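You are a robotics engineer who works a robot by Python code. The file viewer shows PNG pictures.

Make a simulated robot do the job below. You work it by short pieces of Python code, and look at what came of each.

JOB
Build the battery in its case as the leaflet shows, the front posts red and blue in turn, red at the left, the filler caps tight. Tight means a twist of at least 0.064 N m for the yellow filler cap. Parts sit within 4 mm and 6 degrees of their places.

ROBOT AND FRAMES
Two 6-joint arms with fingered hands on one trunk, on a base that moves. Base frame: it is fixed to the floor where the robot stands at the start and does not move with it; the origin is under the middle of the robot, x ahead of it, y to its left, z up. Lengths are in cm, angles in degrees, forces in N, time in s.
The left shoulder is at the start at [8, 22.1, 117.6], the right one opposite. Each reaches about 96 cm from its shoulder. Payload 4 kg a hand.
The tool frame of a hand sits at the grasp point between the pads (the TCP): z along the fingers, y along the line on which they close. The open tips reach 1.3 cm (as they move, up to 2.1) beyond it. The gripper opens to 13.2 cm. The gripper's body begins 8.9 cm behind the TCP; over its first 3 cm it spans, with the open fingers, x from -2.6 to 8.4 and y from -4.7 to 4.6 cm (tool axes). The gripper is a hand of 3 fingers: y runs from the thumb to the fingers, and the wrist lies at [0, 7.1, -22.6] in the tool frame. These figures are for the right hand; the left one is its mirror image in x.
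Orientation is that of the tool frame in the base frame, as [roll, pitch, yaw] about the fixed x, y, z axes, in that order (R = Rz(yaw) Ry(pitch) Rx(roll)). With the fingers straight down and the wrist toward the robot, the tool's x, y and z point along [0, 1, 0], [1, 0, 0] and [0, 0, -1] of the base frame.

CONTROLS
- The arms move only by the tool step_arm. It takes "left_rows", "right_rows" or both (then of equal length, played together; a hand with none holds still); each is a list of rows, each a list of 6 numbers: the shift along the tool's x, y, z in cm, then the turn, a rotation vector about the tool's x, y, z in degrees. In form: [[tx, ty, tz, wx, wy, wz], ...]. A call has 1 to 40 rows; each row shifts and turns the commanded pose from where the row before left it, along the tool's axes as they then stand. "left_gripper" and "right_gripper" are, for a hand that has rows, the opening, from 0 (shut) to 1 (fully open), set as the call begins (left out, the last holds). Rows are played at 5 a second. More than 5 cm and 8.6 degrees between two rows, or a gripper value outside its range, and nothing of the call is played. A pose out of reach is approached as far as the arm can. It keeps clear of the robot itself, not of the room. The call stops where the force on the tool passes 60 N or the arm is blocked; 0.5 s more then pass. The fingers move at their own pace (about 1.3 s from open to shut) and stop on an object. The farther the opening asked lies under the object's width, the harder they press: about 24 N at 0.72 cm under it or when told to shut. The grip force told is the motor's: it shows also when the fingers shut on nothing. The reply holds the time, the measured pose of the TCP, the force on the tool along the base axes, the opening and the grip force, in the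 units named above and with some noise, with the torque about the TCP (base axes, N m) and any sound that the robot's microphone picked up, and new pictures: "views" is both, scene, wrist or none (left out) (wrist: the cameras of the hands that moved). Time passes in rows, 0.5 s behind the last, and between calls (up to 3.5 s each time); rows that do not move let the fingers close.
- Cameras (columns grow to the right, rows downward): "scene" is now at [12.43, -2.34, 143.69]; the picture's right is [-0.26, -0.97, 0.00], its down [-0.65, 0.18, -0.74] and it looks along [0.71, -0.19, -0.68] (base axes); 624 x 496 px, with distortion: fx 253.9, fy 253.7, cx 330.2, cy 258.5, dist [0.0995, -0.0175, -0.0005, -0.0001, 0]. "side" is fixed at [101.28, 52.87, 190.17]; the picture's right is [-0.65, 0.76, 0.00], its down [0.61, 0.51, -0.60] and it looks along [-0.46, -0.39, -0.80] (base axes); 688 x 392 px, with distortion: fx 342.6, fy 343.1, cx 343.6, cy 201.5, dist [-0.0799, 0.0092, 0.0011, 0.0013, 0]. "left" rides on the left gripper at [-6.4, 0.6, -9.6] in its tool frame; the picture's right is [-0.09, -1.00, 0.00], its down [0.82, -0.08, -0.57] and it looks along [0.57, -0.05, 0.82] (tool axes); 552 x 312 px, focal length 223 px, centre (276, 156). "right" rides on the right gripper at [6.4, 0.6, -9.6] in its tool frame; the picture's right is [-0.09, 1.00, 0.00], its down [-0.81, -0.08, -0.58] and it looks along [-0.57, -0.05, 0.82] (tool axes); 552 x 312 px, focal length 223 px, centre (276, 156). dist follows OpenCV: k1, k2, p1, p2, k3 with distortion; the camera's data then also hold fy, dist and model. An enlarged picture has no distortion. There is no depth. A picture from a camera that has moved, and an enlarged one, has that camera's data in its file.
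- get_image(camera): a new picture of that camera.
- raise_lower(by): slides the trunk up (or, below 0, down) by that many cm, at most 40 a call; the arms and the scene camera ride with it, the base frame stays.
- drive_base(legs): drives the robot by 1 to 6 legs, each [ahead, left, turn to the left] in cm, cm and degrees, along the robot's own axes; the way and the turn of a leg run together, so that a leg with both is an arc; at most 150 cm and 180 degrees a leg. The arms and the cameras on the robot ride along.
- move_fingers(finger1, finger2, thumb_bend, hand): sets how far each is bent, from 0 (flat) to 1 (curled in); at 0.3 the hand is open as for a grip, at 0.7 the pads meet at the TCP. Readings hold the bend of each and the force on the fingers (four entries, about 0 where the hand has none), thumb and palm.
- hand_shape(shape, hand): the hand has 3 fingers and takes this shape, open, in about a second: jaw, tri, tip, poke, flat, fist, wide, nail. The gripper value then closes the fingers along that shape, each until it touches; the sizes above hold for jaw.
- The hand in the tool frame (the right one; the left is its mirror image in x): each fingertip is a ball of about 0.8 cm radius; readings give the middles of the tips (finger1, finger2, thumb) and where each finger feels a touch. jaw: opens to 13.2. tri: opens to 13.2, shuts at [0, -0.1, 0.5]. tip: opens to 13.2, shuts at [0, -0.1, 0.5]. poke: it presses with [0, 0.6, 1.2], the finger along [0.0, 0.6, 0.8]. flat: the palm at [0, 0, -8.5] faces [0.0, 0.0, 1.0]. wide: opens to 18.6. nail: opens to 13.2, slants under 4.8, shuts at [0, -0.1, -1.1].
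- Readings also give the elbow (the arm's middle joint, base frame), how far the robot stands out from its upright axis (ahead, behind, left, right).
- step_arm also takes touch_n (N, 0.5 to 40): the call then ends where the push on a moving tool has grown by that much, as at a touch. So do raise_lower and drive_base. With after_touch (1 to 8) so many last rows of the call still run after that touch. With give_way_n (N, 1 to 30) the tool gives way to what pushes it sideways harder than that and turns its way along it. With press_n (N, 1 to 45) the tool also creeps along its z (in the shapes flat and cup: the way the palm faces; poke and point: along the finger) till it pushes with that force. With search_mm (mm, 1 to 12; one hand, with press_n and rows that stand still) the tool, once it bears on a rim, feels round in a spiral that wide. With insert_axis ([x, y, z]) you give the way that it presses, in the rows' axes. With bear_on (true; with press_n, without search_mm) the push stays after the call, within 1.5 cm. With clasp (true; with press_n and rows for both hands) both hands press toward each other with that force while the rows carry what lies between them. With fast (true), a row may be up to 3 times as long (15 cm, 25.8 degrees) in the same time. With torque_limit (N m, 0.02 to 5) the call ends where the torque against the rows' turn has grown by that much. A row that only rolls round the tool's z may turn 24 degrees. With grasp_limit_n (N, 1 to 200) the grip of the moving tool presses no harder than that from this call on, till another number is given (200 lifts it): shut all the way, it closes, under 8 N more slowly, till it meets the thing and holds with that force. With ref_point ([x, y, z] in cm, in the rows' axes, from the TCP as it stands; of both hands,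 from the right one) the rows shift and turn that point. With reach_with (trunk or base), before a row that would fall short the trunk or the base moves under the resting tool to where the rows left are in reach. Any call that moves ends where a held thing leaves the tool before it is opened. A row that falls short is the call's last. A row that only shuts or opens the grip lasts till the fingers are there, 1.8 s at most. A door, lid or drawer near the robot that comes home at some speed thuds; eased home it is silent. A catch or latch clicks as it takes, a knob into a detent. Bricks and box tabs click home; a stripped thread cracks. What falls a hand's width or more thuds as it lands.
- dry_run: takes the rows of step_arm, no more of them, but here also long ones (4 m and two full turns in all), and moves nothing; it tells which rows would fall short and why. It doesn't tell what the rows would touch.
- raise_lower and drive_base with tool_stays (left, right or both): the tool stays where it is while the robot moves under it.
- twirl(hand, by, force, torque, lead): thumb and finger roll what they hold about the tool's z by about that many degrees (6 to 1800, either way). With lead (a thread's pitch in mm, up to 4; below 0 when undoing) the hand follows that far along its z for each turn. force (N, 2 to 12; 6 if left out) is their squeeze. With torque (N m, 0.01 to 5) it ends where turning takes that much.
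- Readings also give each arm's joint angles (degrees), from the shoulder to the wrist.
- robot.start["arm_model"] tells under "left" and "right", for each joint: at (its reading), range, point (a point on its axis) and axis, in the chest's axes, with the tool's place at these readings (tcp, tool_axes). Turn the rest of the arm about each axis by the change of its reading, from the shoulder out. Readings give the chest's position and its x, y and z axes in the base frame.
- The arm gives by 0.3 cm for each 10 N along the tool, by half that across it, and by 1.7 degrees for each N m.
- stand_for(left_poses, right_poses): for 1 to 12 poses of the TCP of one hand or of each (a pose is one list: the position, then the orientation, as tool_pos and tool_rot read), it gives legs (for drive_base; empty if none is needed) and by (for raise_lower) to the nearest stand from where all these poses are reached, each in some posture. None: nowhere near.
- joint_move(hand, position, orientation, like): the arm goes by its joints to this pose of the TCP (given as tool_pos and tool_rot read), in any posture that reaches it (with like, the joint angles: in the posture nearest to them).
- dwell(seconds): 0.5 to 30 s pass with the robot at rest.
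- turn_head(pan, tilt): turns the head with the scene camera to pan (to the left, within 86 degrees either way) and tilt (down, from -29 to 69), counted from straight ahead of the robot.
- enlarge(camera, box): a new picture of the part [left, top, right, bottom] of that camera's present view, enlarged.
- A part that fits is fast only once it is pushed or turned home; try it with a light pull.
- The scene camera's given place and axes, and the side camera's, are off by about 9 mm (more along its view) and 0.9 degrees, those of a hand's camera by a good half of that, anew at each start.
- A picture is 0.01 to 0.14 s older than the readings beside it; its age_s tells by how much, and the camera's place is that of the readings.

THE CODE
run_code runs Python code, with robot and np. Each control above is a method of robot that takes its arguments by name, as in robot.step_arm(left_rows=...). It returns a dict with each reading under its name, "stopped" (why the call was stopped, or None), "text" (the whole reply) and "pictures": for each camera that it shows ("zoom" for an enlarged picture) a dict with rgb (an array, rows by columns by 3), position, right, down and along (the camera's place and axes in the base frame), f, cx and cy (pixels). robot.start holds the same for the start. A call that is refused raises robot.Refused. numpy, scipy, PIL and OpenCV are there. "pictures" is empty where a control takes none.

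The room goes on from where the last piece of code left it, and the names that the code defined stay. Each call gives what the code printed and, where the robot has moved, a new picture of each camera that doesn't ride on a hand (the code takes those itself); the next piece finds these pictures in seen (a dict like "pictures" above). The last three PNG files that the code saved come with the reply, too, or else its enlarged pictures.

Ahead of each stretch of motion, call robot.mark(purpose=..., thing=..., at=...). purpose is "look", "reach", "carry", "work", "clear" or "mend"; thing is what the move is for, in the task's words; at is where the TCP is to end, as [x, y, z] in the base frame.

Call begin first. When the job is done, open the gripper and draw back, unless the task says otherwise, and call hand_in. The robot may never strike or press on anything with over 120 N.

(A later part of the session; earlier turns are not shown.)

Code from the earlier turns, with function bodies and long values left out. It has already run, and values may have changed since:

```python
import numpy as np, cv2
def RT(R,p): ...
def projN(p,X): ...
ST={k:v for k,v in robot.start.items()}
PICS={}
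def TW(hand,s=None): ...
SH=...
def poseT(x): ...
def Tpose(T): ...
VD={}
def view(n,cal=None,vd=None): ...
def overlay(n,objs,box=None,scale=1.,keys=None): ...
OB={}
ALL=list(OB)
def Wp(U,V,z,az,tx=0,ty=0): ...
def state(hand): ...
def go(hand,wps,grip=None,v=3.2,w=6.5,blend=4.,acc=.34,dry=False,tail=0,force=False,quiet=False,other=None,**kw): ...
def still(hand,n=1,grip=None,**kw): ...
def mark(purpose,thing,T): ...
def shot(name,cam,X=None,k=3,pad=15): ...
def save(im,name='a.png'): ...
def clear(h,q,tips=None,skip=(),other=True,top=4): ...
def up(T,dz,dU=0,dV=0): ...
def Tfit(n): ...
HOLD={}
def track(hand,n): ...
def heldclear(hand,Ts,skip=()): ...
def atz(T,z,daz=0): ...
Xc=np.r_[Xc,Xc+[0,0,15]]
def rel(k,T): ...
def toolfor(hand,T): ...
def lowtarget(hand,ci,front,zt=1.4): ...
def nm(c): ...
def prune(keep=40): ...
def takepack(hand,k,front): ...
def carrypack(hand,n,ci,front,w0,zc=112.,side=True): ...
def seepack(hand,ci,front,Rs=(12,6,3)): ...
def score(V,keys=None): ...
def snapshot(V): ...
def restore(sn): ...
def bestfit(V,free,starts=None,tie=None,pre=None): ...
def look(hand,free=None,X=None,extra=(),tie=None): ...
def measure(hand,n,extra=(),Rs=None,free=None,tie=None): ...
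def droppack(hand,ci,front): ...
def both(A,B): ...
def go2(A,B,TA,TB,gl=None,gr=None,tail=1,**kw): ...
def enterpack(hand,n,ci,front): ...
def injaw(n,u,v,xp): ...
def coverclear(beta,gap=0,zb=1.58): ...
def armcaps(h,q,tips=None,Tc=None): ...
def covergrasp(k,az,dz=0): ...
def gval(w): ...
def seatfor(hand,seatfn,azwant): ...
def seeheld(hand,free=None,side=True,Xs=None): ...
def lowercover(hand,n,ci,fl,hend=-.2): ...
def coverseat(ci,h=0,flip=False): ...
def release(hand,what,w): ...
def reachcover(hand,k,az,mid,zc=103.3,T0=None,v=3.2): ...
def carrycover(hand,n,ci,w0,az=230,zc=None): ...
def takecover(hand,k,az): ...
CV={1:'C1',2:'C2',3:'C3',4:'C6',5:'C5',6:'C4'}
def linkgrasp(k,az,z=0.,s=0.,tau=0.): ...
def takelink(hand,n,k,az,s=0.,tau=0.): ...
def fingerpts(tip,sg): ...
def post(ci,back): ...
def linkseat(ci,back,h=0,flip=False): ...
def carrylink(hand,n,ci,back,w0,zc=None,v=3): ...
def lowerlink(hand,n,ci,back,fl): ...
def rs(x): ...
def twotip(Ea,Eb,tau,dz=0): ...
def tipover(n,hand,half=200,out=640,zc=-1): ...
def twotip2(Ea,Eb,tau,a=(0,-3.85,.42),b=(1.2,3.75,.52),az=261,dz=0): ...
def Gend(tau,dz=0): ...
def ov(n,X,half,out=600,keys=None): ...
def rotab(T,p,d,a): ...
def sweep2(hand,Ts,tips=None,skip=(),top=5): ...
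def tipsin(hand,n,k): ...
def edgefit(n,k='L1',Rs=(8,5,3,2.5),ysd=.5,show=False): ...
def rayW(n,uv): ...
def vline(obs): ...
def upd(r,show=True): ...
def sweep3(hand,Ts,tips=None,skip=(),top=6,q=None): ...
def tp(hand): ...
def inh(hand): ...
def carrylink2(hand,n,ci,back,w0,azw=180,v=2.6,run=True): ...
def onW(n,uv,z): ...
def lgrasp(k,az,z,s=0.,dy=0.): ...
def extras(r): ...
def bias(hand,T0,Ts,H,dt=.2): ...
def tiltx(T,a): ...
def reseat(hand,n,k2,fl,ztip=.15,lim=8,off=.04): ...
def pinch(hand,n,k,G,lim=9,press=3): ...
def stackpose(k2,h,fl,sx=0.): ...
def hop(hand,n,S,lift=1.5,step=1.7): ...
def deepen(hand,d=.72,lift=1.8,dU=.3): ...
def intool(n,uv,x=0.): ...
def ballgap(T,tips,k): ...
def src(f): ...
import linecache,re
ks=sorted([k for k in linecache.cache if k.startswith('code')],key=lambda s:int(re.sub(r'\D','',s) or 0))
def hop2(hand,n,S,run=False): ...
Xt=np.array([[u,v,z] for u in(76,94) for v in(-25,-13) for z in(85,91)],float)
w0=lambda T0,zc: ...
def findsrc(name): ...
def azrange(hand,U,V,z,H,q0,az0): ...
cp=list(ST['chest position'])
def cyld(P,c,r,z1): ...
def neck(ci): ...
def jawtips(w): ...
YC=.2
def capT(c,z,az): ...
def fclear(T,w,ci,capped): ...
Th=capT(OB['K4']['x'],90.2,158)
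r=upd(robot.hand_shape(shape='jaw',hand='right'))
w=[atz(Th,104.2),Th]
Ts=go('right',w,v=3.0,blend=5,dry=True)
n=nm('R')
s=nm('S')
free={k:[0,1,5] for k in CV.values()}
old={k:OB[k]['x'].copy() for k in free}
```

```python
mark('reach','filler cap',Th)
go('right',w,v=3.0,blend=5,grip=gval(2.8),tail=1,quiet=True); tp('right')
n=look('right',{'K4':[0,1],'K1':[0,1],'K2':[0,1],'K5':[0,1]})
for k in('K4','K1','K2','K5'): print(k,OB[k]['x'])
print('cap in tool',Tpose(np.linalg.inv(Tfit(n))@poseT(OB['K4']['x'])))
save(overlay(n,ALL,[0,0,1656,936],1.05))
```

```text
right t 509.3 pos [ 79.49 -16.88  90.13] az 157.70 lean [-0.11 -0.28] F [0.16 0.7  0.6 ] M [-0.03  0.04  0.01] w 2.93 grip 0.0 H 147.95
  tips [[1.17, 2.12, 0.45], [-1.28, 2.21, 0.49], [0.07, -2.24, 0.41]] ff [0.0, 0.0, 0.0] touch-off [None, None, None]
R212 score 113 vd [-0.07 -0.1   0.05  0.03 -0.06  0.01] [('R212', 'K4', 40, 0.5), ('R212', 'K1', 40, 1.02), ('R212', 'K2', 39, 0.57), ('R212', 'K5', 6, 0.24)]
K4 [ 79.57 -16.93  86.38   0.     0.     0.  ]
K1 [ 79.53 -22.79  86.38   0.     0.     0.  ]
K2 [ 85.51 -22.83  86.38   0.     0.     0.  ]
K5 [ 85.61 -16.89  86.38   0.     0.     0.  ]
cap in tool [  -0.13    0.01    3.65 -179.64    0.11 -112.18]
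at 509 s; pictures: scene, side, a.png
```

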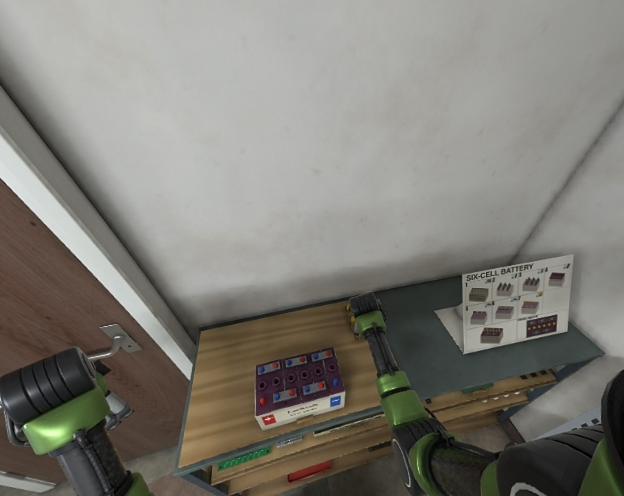

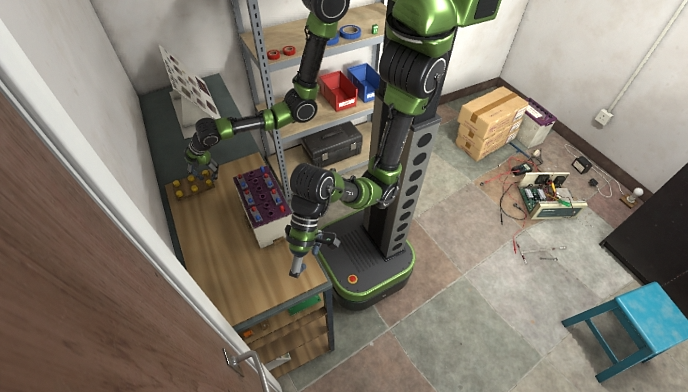

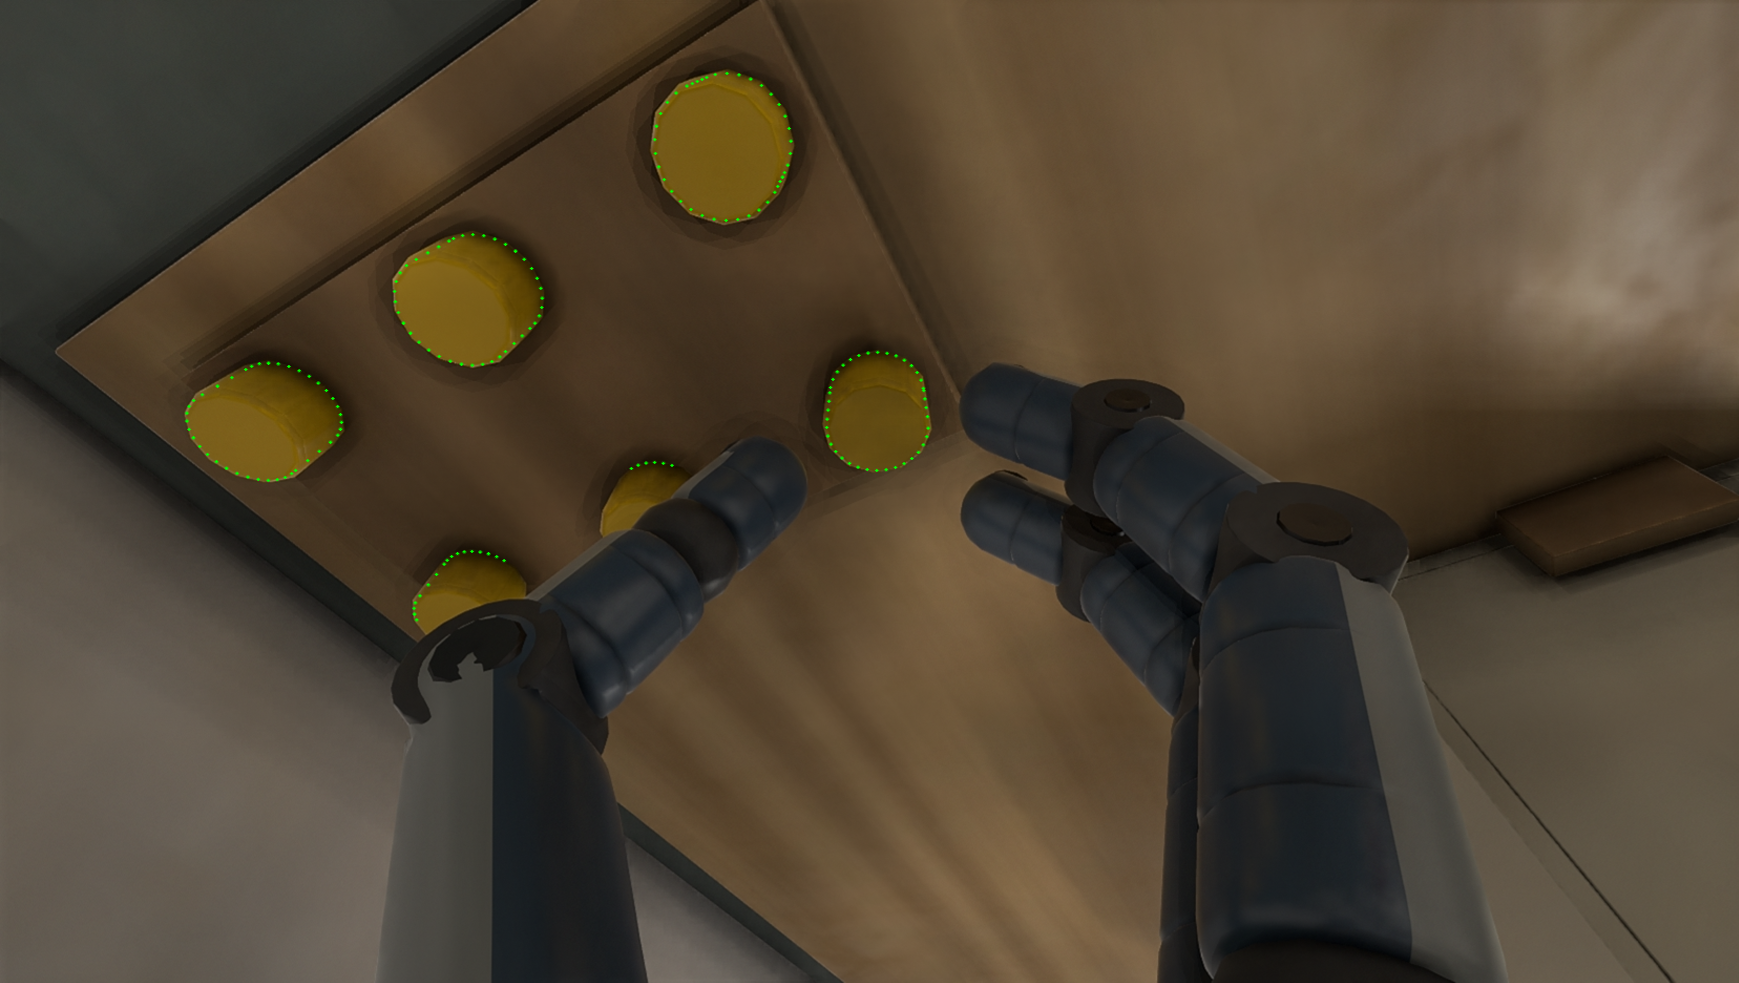

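```python
YC=.28
def gripcap(n,k,az,lim=8):
    G=capT(OB[k]['x'],87.45,az); mark('reach','filler cap',up(G,.4))
    go('right',[up(G,1.9),G],T0=Tfit(n),v=.5,blend=.3,touch_n=2.5,quiet=True); tp('right')
    still('right',2,grip=0.,grasp_limit_n=lim); tp('right')
    n=look('right',{k:[0,1,3,4]}); HOLD['right']=(k,np.linalg.inv(Tfit(n))@poseT(OB[k]['x'])); print('in hand',Tpose(HOLD['right'][1]),OB[k]['x']); return n
n=gripcap(n,'K4',158)
save(overlay(n,ALL,[450,150,1250,750],1.6))
```

```text
right t 511.2 pos [ 79.9  -16.98  87.75] az 157.70 lean [-0.05  0.13] F [0.12 0.26 0.4 ] M [0.01 0.01 0.02] w 2.93 grip 0.1 H 147.95
  tips [[1.17, 2.12, 0.45], [-1.28, 2.21, 0.49], [0.07, -2.24, 0.41]] ff [0.0, 0.0, 0.1] touch-off [None, None, None]
right t 513.1 pos [ 79.91 -16.96  87.76] az 157.70 lean [-0.05  0.13] F [ 0.48 -0.14 -0.3 ] M [0.   0.04 0.02] w 1.56 grip 6.2 H 147.95
  tips [[1.23, 1.59, 0.53], [-1.23, 1.57, 0.41], [-0.04, -1.61, 0.44]] ff [1.6, 3.2, 4.8] touch-off [[-0.57, -0.6, -0.02], [0.42, -0.54, 0.1], [-0.09, 0.66, -0.01]]
R213 score 87 vd [-0.07 -0.14  0.05  0.04 -0.04 -0.02] [('R213', 'K4', 31, 0.33)]
in hand [  -0.04    0.28    1.21  177.03    0.97 -112.23] [ 79.64 -16.93  86.38  -2.93  -0.86   0.  ]
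at 513 s; pictures: scene, side, a.png
```

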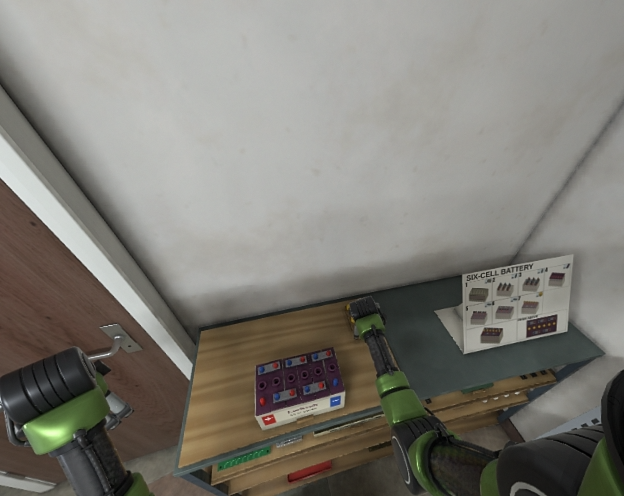

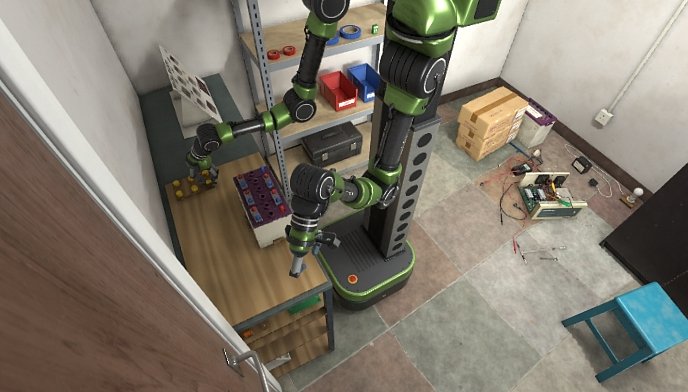

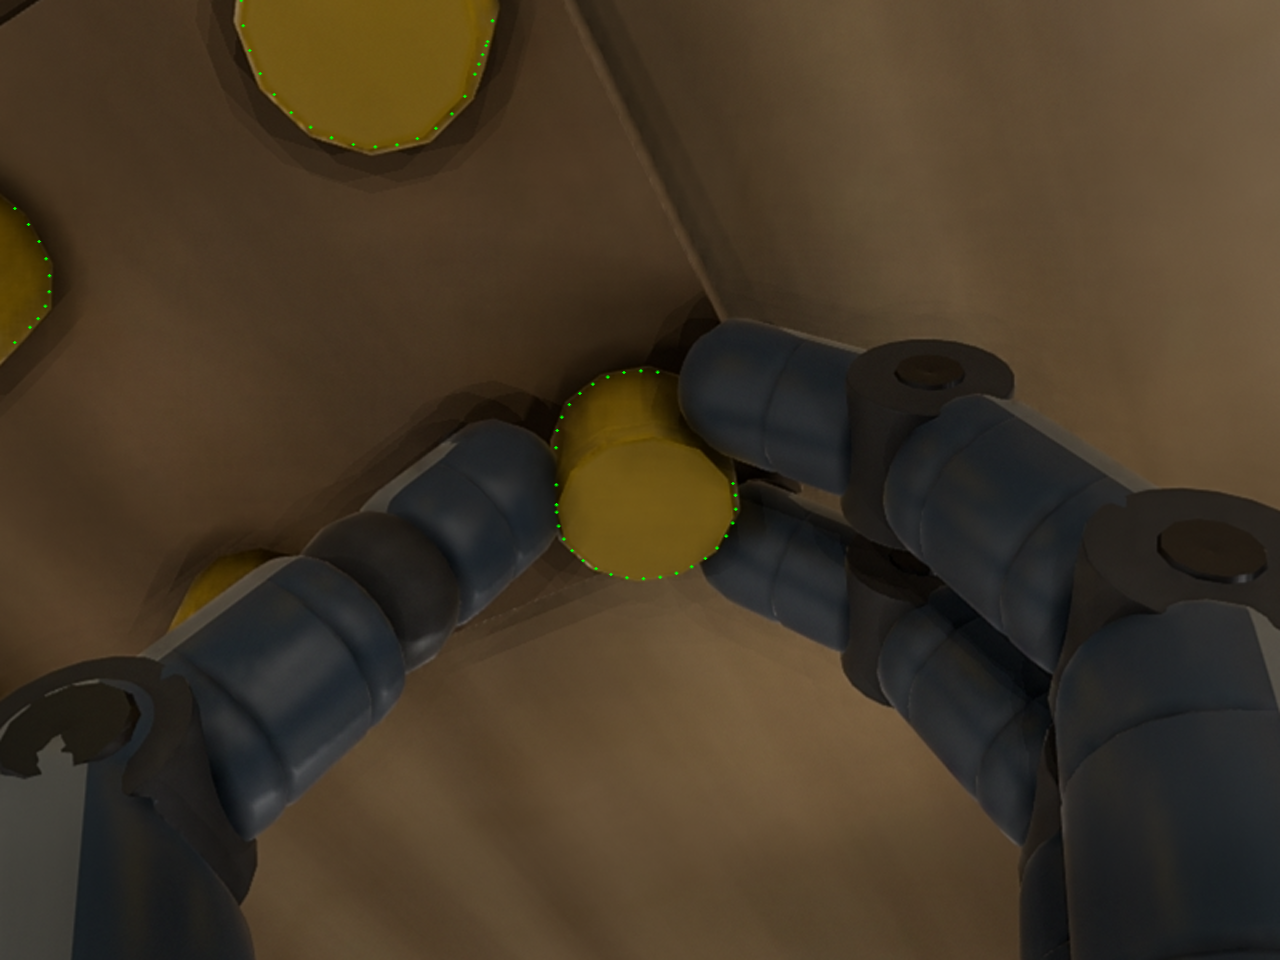

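```python
mark('carry','filler cap',up(TW('right'),4))
go('right',[up(TW('right'),4.0)],v=1.3,quiet=True,acc=.3); tp('right')
n=inh('right')
s=nm('S'); shot(s,'side',Xt,6,4); c=nm('H'); shot(c,'scene',Xt,6,4)
X=OB['K4']['x'][:3]
save(np.hstack([ov(n,X,150,600),ov(s,X,70,600),ov(c,X,70,600)]))
```

```text
right t 514.8 pos [ 79.94 -17.05  91.78] az 157.70 lean [-0.05  0.13] F [-0.19 -0.07  0.2 ] M [ 0.01 -0.03 -0.01] w 1.62 grip 7.5 H 147.95
  tips [[1.23, 1.59, 0.53], [-1.23, 1.57, 0.41], [0.06, -1.46, 0.32]] ff [2.7, 3.7, 6.7] touch-off [[-0.57, -0.64, -0.01], [0.38, -0.45, 0.17], [-0.15, 0.57, 0.07]]
in hand [  -0.04    0.26    1.18  176.82    3.02 -112.17] t 514.8 tip heights [0.7  0.89 0.73]
at 515 s; pictures: scene, side, a.png
```

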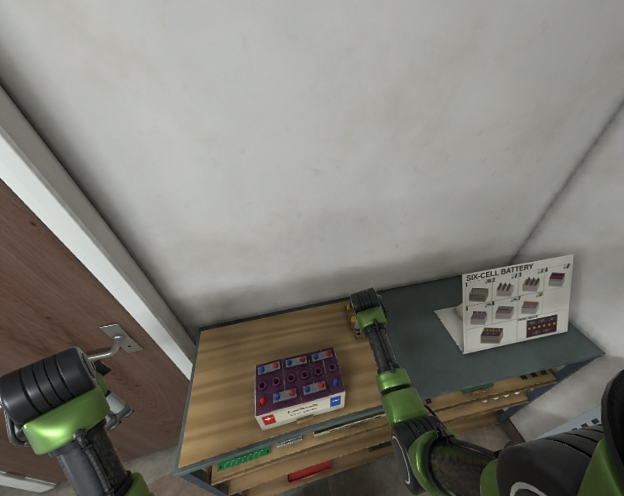

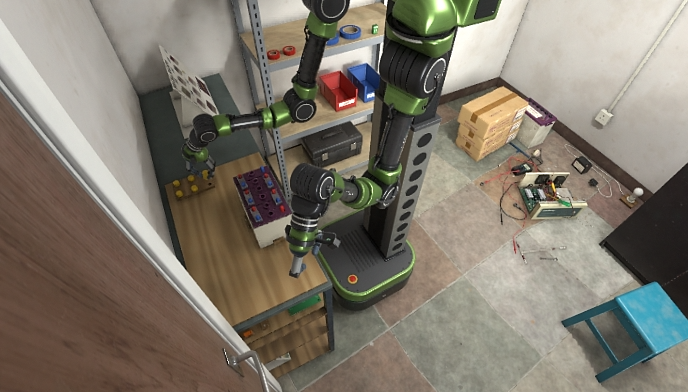

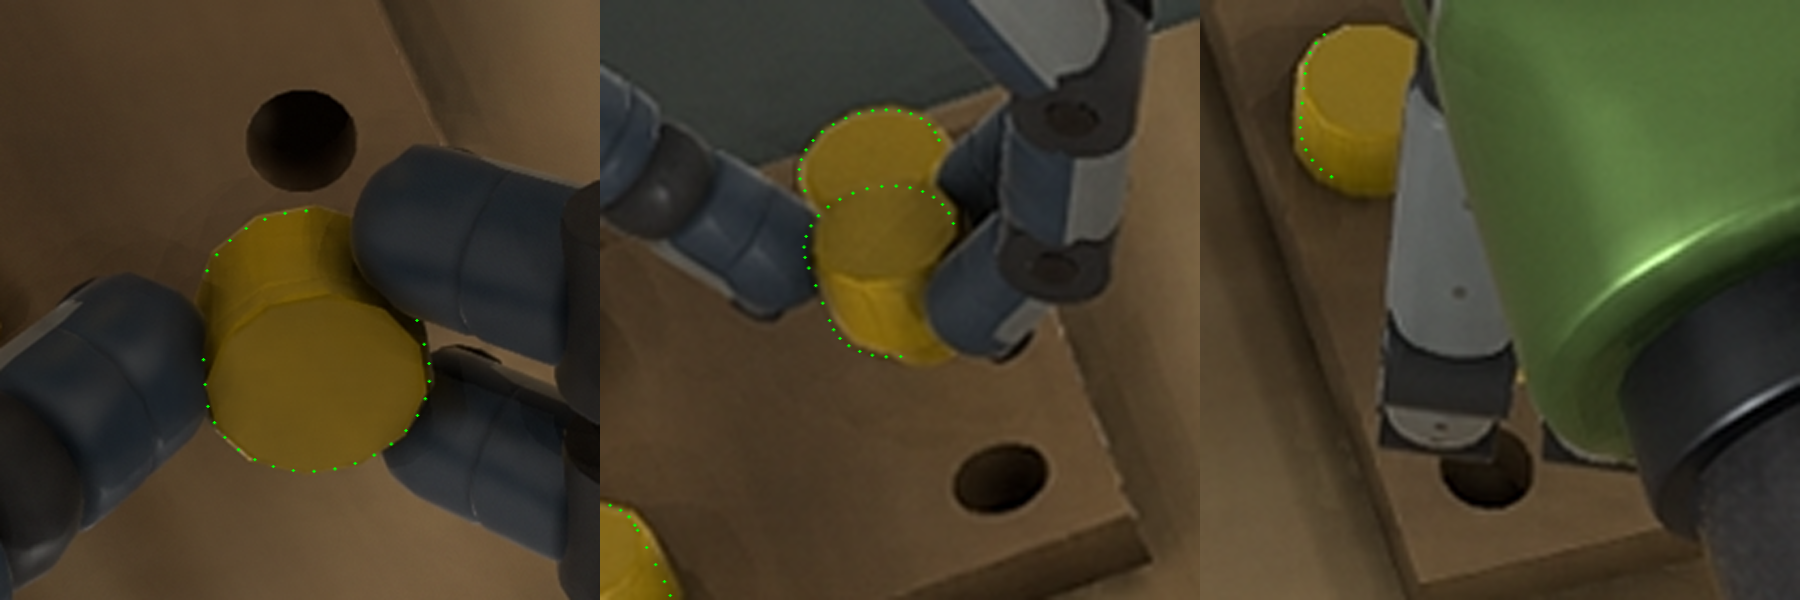

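```python
for f in ['fit','overlay','score']: findsrc(f)
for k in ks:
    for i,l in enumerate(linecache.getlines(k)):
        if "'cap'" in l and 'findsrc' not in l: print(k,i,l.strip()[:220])
```

```text
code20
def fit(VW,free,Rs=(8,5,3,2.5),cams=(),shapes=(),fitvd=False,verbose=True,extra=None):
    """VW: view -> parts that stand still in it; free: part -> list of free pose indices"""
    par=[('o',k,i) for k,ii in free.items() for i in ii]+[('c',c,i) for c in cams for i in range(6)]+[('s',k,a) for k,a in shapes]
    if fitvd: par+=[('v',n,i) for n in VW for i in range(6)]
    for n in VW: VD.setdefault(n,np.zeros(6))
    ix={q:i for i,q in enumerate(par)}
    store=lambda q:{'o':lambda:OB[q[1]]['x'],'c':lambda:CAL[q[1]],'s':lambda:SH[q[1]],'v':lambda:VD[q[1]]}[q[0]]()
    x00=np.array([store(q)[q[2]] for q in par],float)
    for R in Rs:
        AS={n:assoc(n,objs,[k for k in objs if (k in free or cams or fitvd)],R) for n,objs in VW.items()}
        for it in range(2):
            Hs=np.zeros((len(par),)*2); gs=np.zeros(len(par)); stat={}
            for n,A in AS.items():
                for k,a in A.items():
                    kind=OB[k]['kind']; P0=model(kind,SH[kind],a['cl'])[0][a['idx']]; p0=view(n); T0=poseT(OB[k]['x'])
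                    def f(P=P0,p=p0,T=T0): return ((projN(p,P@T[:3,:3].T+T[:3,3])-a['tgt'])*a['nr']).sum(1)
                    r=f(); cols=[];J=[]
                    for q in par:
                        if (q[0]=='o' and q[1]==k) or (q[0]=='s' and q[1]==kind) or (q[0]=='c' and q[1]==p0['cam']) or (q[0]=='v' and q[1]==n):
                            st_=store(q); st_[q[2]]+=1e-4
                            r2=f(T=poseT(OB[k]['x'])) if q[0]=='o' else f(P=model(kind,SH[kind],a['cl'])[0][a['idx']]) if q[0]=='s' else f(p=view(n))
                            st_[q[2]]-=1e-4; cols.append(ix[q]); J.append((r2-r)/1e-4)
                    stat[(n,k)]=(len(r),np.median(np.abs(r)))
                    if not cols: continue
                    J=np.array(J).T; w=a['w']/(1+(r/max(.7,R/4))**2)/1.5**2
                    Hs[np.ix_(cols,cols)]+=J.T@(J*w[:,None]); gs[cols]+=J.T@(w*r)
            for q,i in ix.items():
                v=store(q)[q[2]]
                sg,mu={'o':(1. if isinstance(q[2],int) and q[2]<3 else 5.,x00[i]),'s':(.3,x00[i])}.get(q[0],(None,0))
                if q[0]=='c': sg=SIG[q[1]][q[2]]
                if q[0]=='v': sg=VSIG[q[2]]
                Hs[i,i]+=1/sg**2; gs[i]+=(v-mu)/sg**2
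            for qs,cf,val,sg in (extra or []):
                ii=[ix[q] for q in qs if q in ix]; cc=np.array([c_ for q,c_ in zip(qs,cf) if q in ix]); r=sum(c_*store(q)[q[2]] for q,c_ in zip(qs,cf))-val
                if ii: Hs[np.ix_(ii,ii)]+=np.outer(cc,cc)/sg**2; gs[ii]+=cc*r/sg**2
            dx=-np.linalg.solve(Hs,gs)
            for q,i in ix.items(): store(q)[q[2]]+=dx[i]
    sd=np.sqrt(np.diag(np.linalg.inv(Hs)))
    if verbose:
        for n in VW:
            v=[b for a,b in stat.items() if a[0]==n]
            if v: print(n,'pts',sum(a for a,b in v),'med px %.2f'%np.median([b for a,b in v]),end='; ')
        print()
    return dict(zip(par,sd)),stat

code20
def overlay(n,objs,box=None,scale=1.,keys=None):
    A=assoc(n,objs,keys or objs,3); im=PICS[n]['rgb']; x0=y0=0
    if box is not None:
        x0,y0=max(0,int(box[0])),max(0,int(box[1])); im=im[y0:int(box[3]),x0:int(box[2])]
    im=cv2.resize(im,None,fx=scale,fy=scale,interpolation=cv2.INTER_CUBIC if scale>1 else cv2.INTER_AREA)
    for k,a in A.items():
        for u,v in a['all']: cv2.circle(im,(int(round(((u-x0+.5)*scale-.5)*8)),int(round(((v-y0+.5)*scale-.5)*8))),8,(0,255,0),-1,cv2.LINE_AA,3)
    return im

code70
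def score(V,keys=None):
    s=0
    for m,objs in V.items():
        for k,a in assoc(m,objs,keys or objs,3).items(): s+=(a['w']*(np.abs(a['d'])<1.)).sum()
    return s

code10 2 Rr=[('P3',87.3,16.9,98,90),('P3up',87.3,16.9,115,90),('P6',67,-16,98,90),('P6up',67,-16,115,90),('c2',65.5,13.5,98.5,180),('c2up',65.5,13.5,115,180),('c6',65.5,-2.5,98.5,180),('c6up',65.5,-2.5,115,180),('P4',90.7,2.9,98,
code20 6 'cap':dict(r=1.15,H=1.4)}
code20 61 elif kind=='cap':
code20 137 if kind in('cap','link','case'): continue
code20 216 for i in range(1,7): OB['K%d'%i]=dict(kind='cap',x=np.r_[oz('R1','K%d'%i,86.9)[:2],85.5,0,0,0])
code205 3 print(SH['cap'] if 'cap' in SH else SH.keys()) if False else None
at 515 s; pictures: none, as the robot has not moved
```

```python
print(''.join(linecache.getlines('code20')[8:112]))
findsrc('assoc'); findsrc('poseT')
```

```text
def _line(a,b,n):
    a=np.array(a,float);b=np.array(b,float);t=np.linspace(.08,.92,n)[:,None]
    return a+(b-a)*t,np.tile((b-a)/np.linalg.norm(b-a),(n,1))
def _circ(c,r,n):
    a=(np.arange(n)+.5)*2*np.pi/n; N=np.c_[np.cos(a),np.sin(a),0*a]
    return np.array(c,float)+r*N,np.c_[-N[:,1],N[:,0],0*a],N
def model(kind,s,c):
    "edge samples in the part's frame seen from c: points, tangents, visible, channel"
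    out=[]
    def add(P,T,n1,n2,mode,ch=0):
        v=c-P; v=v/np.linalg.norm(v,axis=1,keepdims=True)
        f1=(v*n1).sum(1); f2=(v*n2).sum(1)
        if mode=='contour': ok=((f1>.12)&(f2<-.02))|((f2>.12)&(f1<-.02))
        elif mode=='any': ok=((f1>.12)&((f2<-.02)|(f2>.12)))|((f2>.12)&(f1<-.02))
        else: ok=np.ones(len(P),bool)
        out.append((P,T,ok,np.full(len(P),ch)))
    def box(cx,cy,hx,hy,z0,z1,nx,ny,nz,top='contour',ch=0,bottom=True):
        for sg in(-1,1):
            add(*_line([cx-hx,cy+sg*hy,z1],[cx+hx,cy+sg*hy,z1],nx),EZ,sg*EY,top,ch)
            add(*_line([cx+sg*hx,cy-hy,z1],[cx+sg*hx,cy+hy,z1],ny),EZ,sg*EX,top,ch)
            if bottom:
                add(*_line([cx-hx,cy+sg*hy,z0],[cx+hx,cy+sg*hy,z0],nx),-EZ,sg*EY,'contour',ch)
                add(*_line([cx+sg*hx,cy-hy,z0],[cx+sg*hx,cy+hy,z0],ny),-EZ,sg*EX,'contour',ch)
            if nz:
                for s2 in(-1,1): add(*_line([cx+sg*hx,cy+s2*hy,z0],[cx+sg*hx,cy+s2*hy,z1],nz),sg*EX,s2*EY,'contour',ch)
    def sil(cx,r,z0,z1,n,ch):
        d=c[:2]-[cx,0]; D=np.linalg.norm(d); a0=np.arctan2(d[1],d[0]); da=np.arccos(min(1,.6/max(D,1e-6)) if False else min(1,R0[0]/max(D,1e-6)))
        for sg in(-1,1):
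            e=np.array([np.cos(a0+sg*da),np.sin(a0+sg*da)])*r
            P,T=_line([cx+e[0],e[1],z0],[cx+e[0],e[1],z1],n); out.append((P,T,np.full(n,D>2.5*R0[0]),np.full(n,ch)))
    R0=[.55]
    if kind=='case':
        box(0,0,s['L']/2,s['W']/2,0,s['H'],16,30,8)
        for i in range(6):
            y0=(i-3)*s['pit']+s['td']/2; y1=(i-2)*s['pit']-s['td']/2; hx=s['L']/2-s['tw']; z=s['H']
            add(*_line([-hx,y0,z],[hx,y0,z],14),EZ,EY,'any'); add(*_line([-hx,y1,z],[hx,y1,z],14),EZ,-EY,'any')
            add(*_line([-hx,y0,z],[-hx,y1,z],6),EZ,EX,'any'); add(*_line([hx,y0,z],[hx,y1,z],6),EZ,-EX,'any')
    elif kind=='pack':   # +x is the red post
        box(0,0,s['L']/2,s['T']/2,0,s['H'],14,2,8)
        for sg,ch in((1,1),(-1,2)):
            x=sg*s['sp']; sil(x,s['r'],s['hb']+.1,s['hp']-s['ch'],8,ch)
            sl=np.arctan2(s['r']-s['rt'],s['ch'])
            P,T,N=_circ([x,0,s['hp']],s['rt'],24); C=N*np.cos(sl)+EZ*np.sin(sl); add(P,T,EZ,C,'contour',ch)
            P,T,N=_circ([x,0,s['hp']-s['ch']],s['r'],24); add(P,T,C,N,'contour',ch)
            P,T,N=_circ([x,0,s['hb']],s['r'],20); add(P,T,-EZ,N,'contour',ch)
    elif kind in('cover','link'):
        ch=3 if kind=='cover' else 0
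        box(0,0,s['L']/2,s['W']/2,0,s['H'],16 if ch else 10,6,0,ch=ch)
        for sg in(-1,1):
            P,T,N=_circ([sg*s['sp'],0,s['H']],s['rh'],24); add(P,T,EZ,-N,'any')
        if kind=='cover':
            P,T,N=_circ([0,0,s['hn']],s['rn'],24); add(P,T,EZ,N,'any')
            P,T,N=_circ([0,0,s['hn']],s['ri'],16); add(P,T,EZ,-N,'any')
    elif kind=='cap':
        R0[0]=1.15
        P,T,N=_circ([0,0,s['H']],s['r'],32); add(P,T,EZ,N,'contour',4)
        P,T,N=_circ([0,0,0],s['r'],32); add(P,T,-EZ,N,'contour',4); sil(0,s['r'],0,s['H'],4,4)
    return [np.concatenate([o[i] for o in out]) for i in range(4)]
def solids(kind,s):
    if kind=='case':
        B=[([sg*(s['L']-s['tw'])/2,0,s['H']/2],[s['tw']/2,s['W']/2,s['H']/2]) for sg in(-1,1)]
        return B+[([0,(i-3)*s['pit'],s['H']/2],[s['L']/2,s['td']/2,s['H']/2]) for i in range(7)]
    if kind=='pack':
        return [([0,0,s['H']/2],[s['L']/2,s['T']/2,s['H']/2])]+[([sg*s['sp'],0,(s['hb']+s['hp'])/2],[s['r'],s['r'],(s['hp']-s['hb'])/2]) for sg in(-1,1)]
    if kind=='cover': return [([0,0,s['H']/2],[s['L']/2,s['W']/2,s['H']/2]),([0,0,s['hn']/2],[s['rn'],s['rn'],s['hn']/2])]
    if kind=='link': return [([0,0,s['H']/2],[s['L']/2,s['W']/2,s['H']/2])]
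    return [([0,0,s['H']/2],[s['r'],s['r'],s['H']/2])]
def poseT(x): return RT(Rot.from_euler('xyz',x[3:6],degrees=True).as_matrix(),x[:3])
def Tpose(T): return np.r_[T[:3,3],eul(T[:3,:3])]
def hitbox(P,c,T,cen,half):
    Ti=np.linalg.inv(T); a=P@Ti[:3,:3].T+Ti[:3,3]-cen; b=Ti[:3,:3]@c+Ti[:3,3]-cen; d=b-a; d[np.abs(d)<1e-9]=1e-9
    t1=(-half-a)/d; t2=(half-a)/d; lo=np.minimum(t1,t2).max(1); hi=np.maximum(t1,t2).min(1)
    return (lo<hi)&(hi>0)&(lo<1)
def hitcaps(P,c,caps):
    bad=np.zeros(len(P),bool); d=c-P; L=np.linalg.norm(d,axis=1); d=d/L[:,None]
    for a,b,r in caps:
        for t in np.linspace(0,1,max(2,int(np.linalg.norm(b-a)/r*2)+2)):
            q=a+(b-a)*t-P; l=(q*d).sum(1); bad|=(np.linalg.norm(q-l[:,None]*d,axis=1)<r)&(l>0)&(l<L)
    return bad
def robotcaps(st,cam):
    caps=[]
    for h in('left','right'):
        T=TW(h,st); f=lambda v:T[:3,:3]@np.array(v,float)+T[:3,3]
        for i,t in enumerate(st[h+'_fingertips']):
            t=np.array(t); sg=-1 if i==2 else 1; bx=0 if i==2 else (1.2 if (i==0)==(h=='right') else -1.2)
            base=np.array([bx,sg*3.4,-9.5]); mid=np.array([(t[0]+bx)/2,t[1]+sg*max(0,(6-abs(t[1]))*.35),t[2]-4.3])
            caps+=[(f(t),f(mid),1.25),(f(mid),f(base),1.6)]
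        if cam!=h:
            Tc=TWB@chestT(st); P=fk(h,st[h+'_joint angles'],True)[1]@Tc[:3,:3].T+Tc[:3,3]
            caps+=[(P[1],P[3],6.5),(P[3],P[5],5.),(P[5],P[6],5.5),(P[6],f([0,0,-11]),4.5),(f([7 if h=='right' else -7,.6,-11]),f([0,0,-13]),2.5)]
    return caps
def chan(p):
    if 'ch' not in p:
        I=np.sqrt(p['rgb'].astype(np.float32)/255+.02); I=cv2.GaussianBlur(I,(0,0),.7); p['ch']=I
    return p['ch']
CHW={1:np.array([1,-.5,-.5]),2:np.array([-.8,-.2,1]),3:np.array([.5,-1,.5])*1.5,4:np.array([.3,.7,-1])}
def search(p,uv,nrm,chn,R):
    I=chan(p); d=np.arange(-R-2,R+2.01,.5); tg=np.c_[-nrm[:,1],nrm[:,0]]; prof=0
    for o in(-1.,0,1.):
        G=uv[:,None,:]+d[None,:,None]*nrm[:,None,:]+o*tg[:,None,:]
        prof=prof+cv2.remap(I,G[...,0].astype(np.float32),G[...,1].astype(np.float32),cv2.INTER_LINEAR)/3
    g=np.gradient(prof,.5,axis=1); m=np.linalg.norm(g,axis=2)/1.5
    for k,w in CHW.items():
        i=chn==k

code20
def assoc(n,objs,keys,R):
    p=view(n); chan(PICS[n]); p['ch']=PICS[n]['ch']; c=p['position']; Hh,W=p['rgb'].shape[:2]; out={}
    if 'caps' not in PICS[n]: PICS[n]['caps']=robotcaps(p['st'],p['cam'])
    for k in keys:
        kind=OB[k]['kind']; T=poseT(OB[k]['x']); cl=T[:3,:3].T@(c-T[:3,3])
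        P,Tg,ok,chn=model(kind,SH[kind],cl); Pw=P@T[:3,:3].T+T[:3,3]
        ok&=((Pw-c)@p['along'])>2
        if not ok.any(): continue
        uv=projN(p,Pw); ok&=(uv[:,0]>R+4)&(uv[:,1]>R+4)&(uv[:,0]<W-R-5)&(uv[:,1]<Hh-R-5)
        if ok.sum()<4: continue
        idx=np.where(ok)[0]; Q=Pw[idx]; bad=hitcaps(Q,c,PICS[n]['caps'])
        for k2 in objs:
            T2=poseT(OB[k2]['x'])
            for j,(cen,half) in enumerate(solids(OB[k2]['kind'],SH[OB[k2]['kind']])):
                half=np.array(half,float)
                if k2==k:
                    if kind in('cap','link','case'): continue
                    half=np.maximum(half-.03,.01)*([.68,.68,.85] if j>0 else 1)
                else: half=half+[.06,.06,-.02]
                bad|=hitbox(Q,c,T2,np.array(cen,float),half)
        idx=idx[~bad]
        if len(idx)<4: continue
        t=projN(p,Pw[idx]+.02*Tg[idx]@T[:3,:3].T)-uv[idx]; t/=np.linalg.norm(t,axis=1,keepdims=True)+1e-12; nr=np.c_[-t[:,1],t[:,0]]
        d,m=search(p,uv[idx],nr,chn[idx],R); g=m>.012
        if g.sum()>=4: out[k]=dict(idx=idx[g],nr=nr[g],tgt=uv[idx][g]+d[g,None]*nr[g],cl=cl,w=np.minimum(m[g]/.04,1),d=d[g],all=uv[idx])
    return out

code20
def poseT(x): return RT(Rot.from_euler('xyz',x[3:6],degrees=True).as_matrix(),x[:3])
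at 515 s; pictures: none, as the robot has not moved
```

```python
from scipy.optimize import least_squares
from scipy.spatial import ConvexHull
CAPG=dict(r=1.10,H=1.45)
def capverts(x,r=None,H=None):
    r=r or CAPG['r']; H=H or CAPG['H']; a=np.arange(12)*np.pi/6; P=np.r_[np.c_[r*np.cos(a),r*np.sin(a),0*a],np.c_[r*np.cos(a),r*np.sin(a),0*a+H]]
    T=poseT(x); return P@T[:3,:3].T+T[:3,3]
def hulld(uv,Q):
    E=ConvexHull(uv).equations; return (Q@E[:,:2].T+E[:,2]).max(1)
def yedge(n,x,band=9):
    p=view(n); uv=projN(p,capverts(x)); x0,y0=np.maximum(uv.min(0)-30,0).astype(int); x1,y1=(uv.max(0)+30).astype(int)
    I=cv2.GaussianBlur(PICS[n]['rgb'][y0:y1,x0:x1].astype(np.float32),(0,0),.8); Y=(I[...,1]-I[...,2])/(I[...,1]+I[...,2]+6)
    m=(Y>.42).astype(np.uint8); m=cv2.morphologyEx(m,cv2.MORPH_OPEN,np.ones((3,3),np.uint8))
    C=np.concatenate([c[:,0] for c in cv2.findContours(m,cv2.RETR_EXTERNAL,cv2.CHAIN_APPROX_NONE)[0]]).astype(float)
    C=C[(C[:,0]>2)&(C[:,1]>2)&(C[:,0]<m.shape[1]-3)&(C[:,1]<m.shape[0]-3)]
    ms=cv2.GaussianBlur(m.astype(np.float32),(0,0),2.5); gy,gx=np.gradient(ms); i=C.astype(int); nr=-np.c_[gx[i[:,1],i[:,0]],gy[i[:,1],i[:,0]]]; nr/=np.linalg.norm(nr,axis=1,keepdims=True)+1e-9
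    d=np.arange(-4,4.01,.5); G=C[:,None]+d[None,:,None]*nr[:,None]; S=np.sqrt(I/255+.02)@np.array([.3,.7,-1],np.float32)
    pr=cv2.remap(S,G[...,0].astype(np.float32),G[...,1].astype(np.float32),cv2.INTER_LINEAR); g=np.maximum(-np.gradient(pr,axis=1),0)**3
    C=C+((g*d).sum(1)/(g.sum(1)+1e-12))[:,None]*nr+[x0,y0]
    return C[np.abs(hulld(uv,C))<band]
def capfit(ns,x,free=(0,1,5),shape=False,band=9,pri=None):
    ns=[ns] if isinstance(ns,str) else ns; x=np.array(x,float); free=list(free); Q={n:yedge(n,x,band) for n in ns}; P={n:view(n) for n in ns}; best=None
    def res(v):
        y=x.copy(); y[free]=v[:len(free)]; V=capverts(y,*(v[len(free):] if shape else ()))
        return np.concatenate([hulld(projN(P[n],V),Q[n]) for n in ns]+([pri(y)] if pri else []))
    for a in(0,7.5,15,22.5):
        v=x[free].copy(); v[free.index(5)]=a; v=np.r_[v,[CAPG['r'],CAPG['H']] if shape else []]
        for fs in(2,.5): o=least_squares(res,v,loss='cauchy',f_scale=fs,diff_step=None,x_scale=np.r_[[.01 if i<3 else .5 for i in free],[.01]*2*shape]); v=o.x
        if best is None or o.cost<best.cost: best=o
    y=x.copy(); y[free]=best.x[:len(free)]; y[5]=y[5]%30 if not(3 in free) and not x[3:5].any() else y[5]
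    r=res(best.x); return y,best.x[len(free):],(int((np.abs(r)<1).sum()),len(r),round(float(np.median(np.abs(r))),2))
def capdraw(n,x,half=130,out=600):
    p=view(n); uv=projN(p,capverts(x)); c=uv.mean(0); x0,y0=np.maximum(c-half,0).astype(int); k=out/2/half
    im=cv2.resize(PICS[n]['rgb'][y0:y0+2*half,x0:x0+2*half],None,fx=k,fy=k,interpolation=cv2.INTER_CUBIC); im=np.clip(im*1.5,0,255).astype(np.uint8)
    for u,v in uv: cv2.circle(im,(int(((u-x0+.5)*k-.5)*8),int(((v-y0+.5)*k-.5)*8)),14,(0,255,0),-1,cv2.LINE_AA,3)
    o=np.zeros((out,out,3),np.uint8); o[:im.shape[0],:im.shape[1]]=im[:out,:out]; return o
print(list(PICS.keys())[-8:])
for m in('R212','R213'):
    for k in('K1','K2','K3','K4'):
        x=OB[k]['x'].copy() if k!='K4' else np.array([79.6,-16.93,86.38,0,0,0])
        try: print(m,k,capfit(m,x,shape=True), capfit(m,x,(0,1,3,4,5))[0].round(2))
        except Exception as e: print(m,k,'err',e)
```

```text
['S209', 'R210', 'S211', 'R212', 'R213', 'R214', 'S215', 'H216']
R212 K1 (array([ 79.5 , -22.8 ,  86.38,   0.  ,   0.  ,   0.27]), array([1.09, 1.57]), (342, 403, 0.36)) [ 79.51 -22.79  86.38   0.76   1.05  30.3 ]
R212 K2 (array([ 85.55, -22.82,  86.38,   0.  ,   0.  ,   0.08]), array([1.13, 1.36]), (293, 372, 0.41)) [ 85.52 -22.84  86.38  -0.54  -0.3   -0.31]
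R212 K3 (array([ 91.54, -22.86,  86.38,   0.  ,   0.  ,   0.3 ]), array([1.13, 1.4 ]), (293, 353, 0.24)) [ 91.51 -22.88  86.38  -1.32   0.92  30.11]
R212 K4 (array([ 79.59, -16.89,  86.38,   0.  ,   0.  ,  28.36]), array([1.13, 1.33]), (317, 321, 0.22)) [ 79.57 -16.92  86.38   0.68   0.52  -0.2 ]
R213 K1 (array([ 79.51, -22.79,  86.38,   0.  ,   0.  ,  29.53]), array([1.1 , 1.51]), (396, 518, 0.43)) [ 79.51 -22.8   86.38   0.06   1.43  29.76]
R213 K2 (array([ 85.56, -22.82,  86.38,   0.  ,   0.  ,  29.32]), array([1.14, 1.37]), (374, 448, 0.29)) [ 85.53 -22.86  86.38  -2.48   0.04  27.86]
R213 K3 (array([ 91.53, -22.87,  86.38,   0.  ,   0.  ,  29.87]), array([1.12, 1.42]), (340, 418, 0.4)) [ 91.5  -22.89  86.38  -1.79  -0.21  -1.16]
R213 K4 (array([ 79.6 , -16.92,  86.38,   0.  ,   0.  ,  28.09]), array([1.07, 1.53]), (259, 344, 0.43)) [ 79.66 -16.92  86.38  -2.78  -1.53  26.47]
at 515 s; pictures: none, as the robot has not moved
```

```python
CAPG=dict(r=1.12,H=1.45,c=.1,cb=.05,rt=1.03,rb=1.08)
def capverts(x,*sh):
    r,H,c,cb,rt,rb=sh if sh else [CAPG[k] for k in('r','H','c','cb','rt','rb')]; a=np.arange(12)*np.pi/6; C=np.c_[np.cos(a),np.sin(a)]
    P=np.concatenate([np.c_[rr*C,0*a+z] for rr,z in((rb,0),(r,cb),(r,H-c),(rt,H))]); T=poseT(x); return P@T[:3,:3].T+T[:3,3]
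data=[(m,k) for m in('R212','R213') for k in('K1','K2','K3')]+[('R212','K4')]
X0=[np.r_[OB[k]['x'][:2] if k!='K4' else [79.58,-16.91],86.38,0,0,0] for m,k in data]; Qs=[yedge(m,x) for (m,k),x in zip(data,X0)]; Ps=[view(m) for m,k in data]
def res(v):
    out=[]
    for i in range(len(data)):
        x=X0[i].copy(); x[[0,1,5]]=v[6+3*i:9+3*i]; out.append(hulld(projN(Ps[i],capverts(x,*v[:6])),Qs[i]))
    return np.concatenate(out+[(v[2:6]-[.1,.05,1.03,1.08])/.05])
v=np.r_[[CAPG[k] for k in('r','H','c','cb','rt','rb')],np.concatenate([x[[0,1,5]] for x in X0])]
o=least_squares(res,v,loss='cauchy',f_scale=.7); print(o.x[:6].round(3),o.x[6:].reshape(-1,3).round(2),np.median(np.abs(res(o.x))))
CAPG=dict(zip(('r','H','c','cb','rt','rb'),o.x[:6]))
for m,k in data: print(m,k,capfit(m,X0[data.index((m,k))],(0,1,3,4,5))[::2])
y13,_,q=capfit('R213',[79.6,-16.92,86.38,0,0,0],(0,1,3,4,5)); print('gripped',y13.round(2),q)
x=OB['K4']['x'].copy(); x[3:]=0
y,_,q=capfit('R214',x,(0,1,2,3,4,5)); print('lifted',y.round(2),q,Tpose(np.linalg.inv(Tfit('R214'))@poseT(y)))
save(np.hstack([capdraw('R212',capfit('R212',X0[1])[0]),capdraw('R213',y13),capdraw('R214',y)]))
```

```text
[1.13 1.49 0.39 0.08 1.08 1.06] [[ 79.54 -22.79   0.19]
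 [ 85.51 -22.83   0.27]
 [ 91.48 -22.87   0.25]
 [ 79.54 -22.79  -0.32]
 [ 85.5  -22.83  -0.62]
 [ 91.46 -22.87  -1.46]
 [ 79.58 -16.93  -1.64]] 0.276242980582424
R212 K1 (array([ 79.53, -22.79,  86.38,   0.11,   0.37,   0.16]), (362, 403, 0.25))
R212 K2 (array([ 85.52, -22.82,  86.38,   0.47,  -0.71,   0.19]), (348, 372, 0.23))
R212 K3 (array([ 91.48, -22.87,  86.38,  -0.07,  -0.48,   0.15]), (321, 353, 0.26))
R213 K1 (array([ 79.54, -22.8 ,  86.38,  -0.63,   0.64,  29.32]), (457, 518, 0.37))
R213 K2 (array([ 85.51, -22.83,  86.38,  -0.03,  -0.09,  29.42]), (422, 448, 0.2))
R213 K3 (array([ 91.47, -22.88,  86.38,  -0.55,  -0.08,  -1.54]), (341, 418, 0.28))
R212 K4 (array([ 79.58, -16.91,  86.38,   1.46,  -1.06,  28.86]), (302, 321, 0.23))
gripped [ 79.64 -16.92  86.38  -0.7   -1.52  -2.33] (264, 343, 0.39)
lifted [ 79.69 -16.75  90.47  -2.35  -1.75  27.31] (245, 324, 0.25) [  -0.08    0.28    1.23  177.47    1.82 -139.57]
at 515 s; pictures: a.png
```

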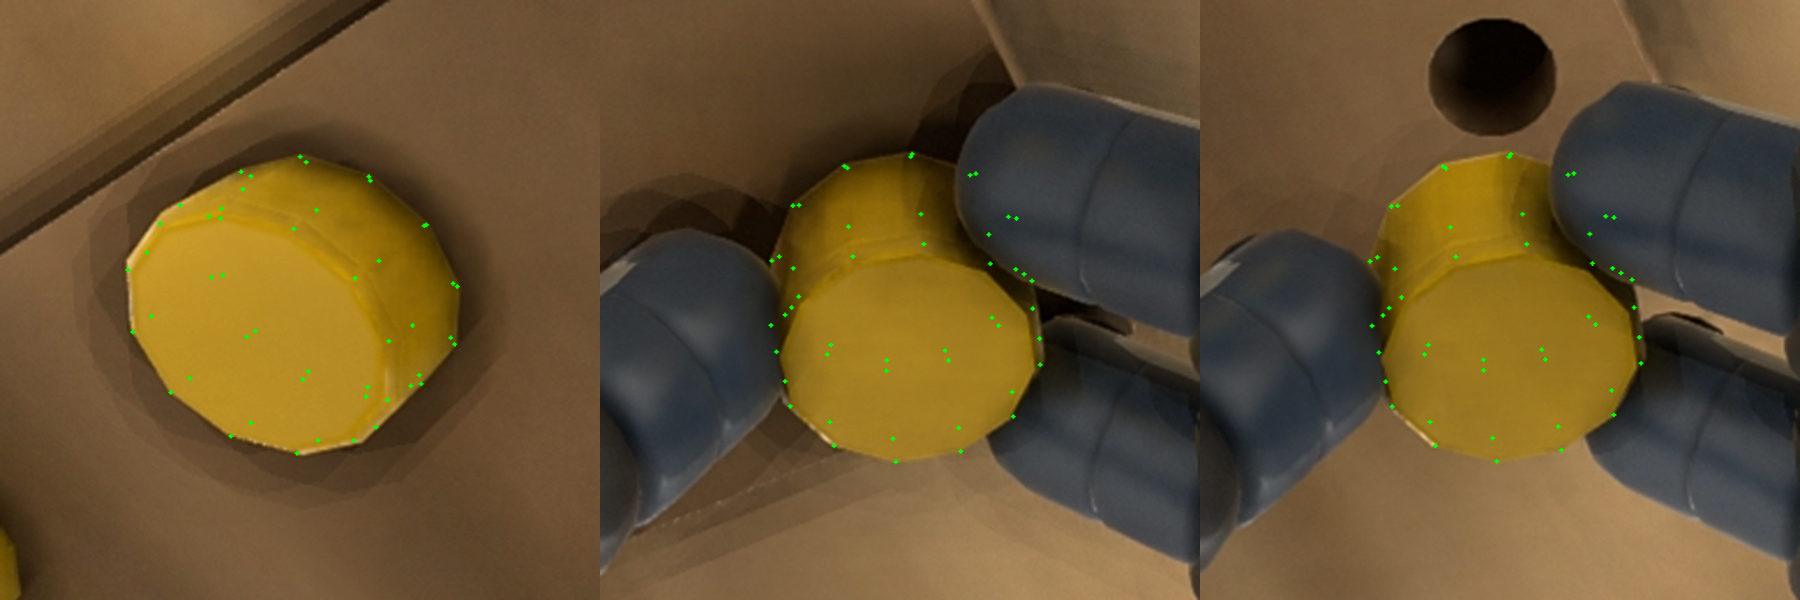

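```python
SH['cap']['r']=1.09; SH['cap']['H']=1.49
NT=99.21; PC={}
def setcap(n,k,free=(0,1,2,3,4,5)):
    "fit the held cap; HOLD keeps its pose in the tool"
    track('right',n); x=OB[k]['x'].copy(); x[5]=0; x[3:5]=0
    y,_,q=capfit(n,x,free,pri=lambda y:np.r_[(y[2]-x[2])/.03,y[3:5]/2.]); OB[k]['x']=y
    G=np.linalg.inv(Tfit(n))@poseT(y); HOLD['right']=(k,G); print(k,y.round(2),q,'in tool',G[:3,3].round(2),'axis',np.degrees(G[:2,2]).round(1)); return y
def plugT(ci,h,az,d=.5):
    G=HOLD['right'][1]; p=G@np.r_[0,0,-d,1]; c=neck(ci)
    return Wp(c[0],c[1],NT+h,az)@RT(np.eye(3),[-p[0],-p[1],-G[2,3]])
def seecap(ci):
    k=HOLD['right'][0]; n=nm('R'); shot(n,'right'); s=nm('S'); shot(s,'side',Xc,6,4); VD[n]=np.zeros(6); track('right',n)
    rest=[a for a in ALL if a!=k]; bestfit({n:rest,s:rest},{CV[ci]:[0,1,5]}) ; y=setcap(n,k); p=poseT(y)@np.r_[0,0,-.5,1]
    print('plug off neck',(p[:2]-neck(ci)).round(2),'h %.2f'%(y[2]-NT),'neck',neck(ci).round(2)); prune(); return n,s
def carrycap(n,ci,az,run=True,h=1.55):
    k=HOLD['right'][0]; T0=Tfit(n); Th=plugT(ci,h,az); zc=103.9; w=[atz(T0,zc+.6),atz(Th,zc),Th]; kw=dict(T0=T0,v=2.8,w=6,blend=[5,1.5],acc=.27)
    Ts=go('right',w,dry=True,**kw); heldclear('right',Ts); sweep3('right',Ts[1:],skip=(k,),top=6); both([TW('left')],Ts)
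    if not run: return
    mark('carry','filler cap',Th); go('right',w,tail=1,quiet=True,**kw); tp('right'); return seecap(ci)
n='R214'; HOLD['right']=('K4',np.linalg.inv(Tfit('R213'))@poseT(y13)); setcap(n,'K4')
carrycap(n,6,183,run=False)
```

```text
K4 [ 79.69 -16.75  90.47  -0.94  -2.75  -2.66] (246, 324, 0.25) in tool [-0.08  0.28  1.23] axis [-0.   3.1]
  check right n 15 err 0.00@11 margin 5.8 elbow z 110 step 5 end [ -19.   -5.  125.  -11.  -82. -165.]
  held [(1.5, 'C4', 14), (2.2, 'P6', 14), (2.3, 'C5', 14), (2.5, 'L2', 14)]
  clear [(1.4, 'f0', 'C4', 13), (1.4, 'f2', 'P6', 13), (1.5, 'f1', 'C4', 13), (1.6, 'f1', 'P6', 13), (1.7, 'f0', 'P6', 13), (1.7, 'f2', 'C4', 13)]
  arms (np.float64(30.1), 'upper', 'fore', 14)
at 515 s; pictures: none, as the robot has not moved
```

```python
n,s=carrycap(n,6,183)
X=OB['K4']['x'][:3]
save(np.hstack([ov(n,X,200,900),ov(s,X,90,900)]))
```

```text
check right n 15 err 0.00@11 margin 5.8 elbow z 110 step 5 end [ -19.   -5.  125.  -11.  -82. -165.]
  held [(1.5, 'C4', 14), (2.2, 'P6', 14), (2.3, 'C5', 14), (2.5, 'L2', 14)]
  clear [(1.4, 'f0', 'C4', 13), (1.4, 'f2', 'P6', 13), (1.5, 'f1', 'C4', 13), (1.6, 'f1', 'P6', 13), (1.7, 'f0', 'P6', 13), (1.7, 'f2', 'C4', 13)]
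  arms (np.float64(30.1), 'upper', 'fore', 14)
right t 518.3 pos [ 64.03  -2.46 101.91] az 183.40 lean [0.28 0.32] F [0.01 0.54 0.4 ] M [0.01 0.   0.  ] w 1.65 grip 8.0 H 147.97
  tips [[1.23, 1.59, 0.53], [-1.23, 1.57, 0.41], [-0.01, -1.6, 0.31]] ff [2.5, 4.5, 6.8] touch-off [[-0.56, -0.55, -0.11], [0.4, -0.45, 0.09], [-0.1, 0.73, 0.1]]
R217 score 1064 vd [ 0.05 -0.01  0.02  0.06  0.02  0.08] [('R217', 'C4', 45, 0.44), ('S218', 'C4', 56, 0.35)]
K4 [ 63.86  -2.33 100.42  -7.86  -1.89  14.16] (141, 293, 1.08) in tool [-0.14  0.28  1.51] axis [-7.6  3. ]
plug off neck [-0.21 -0.2 ] h 1.21 neck [64.1  -2.18]
at 518 s; pictures: scene, side, a.png
```

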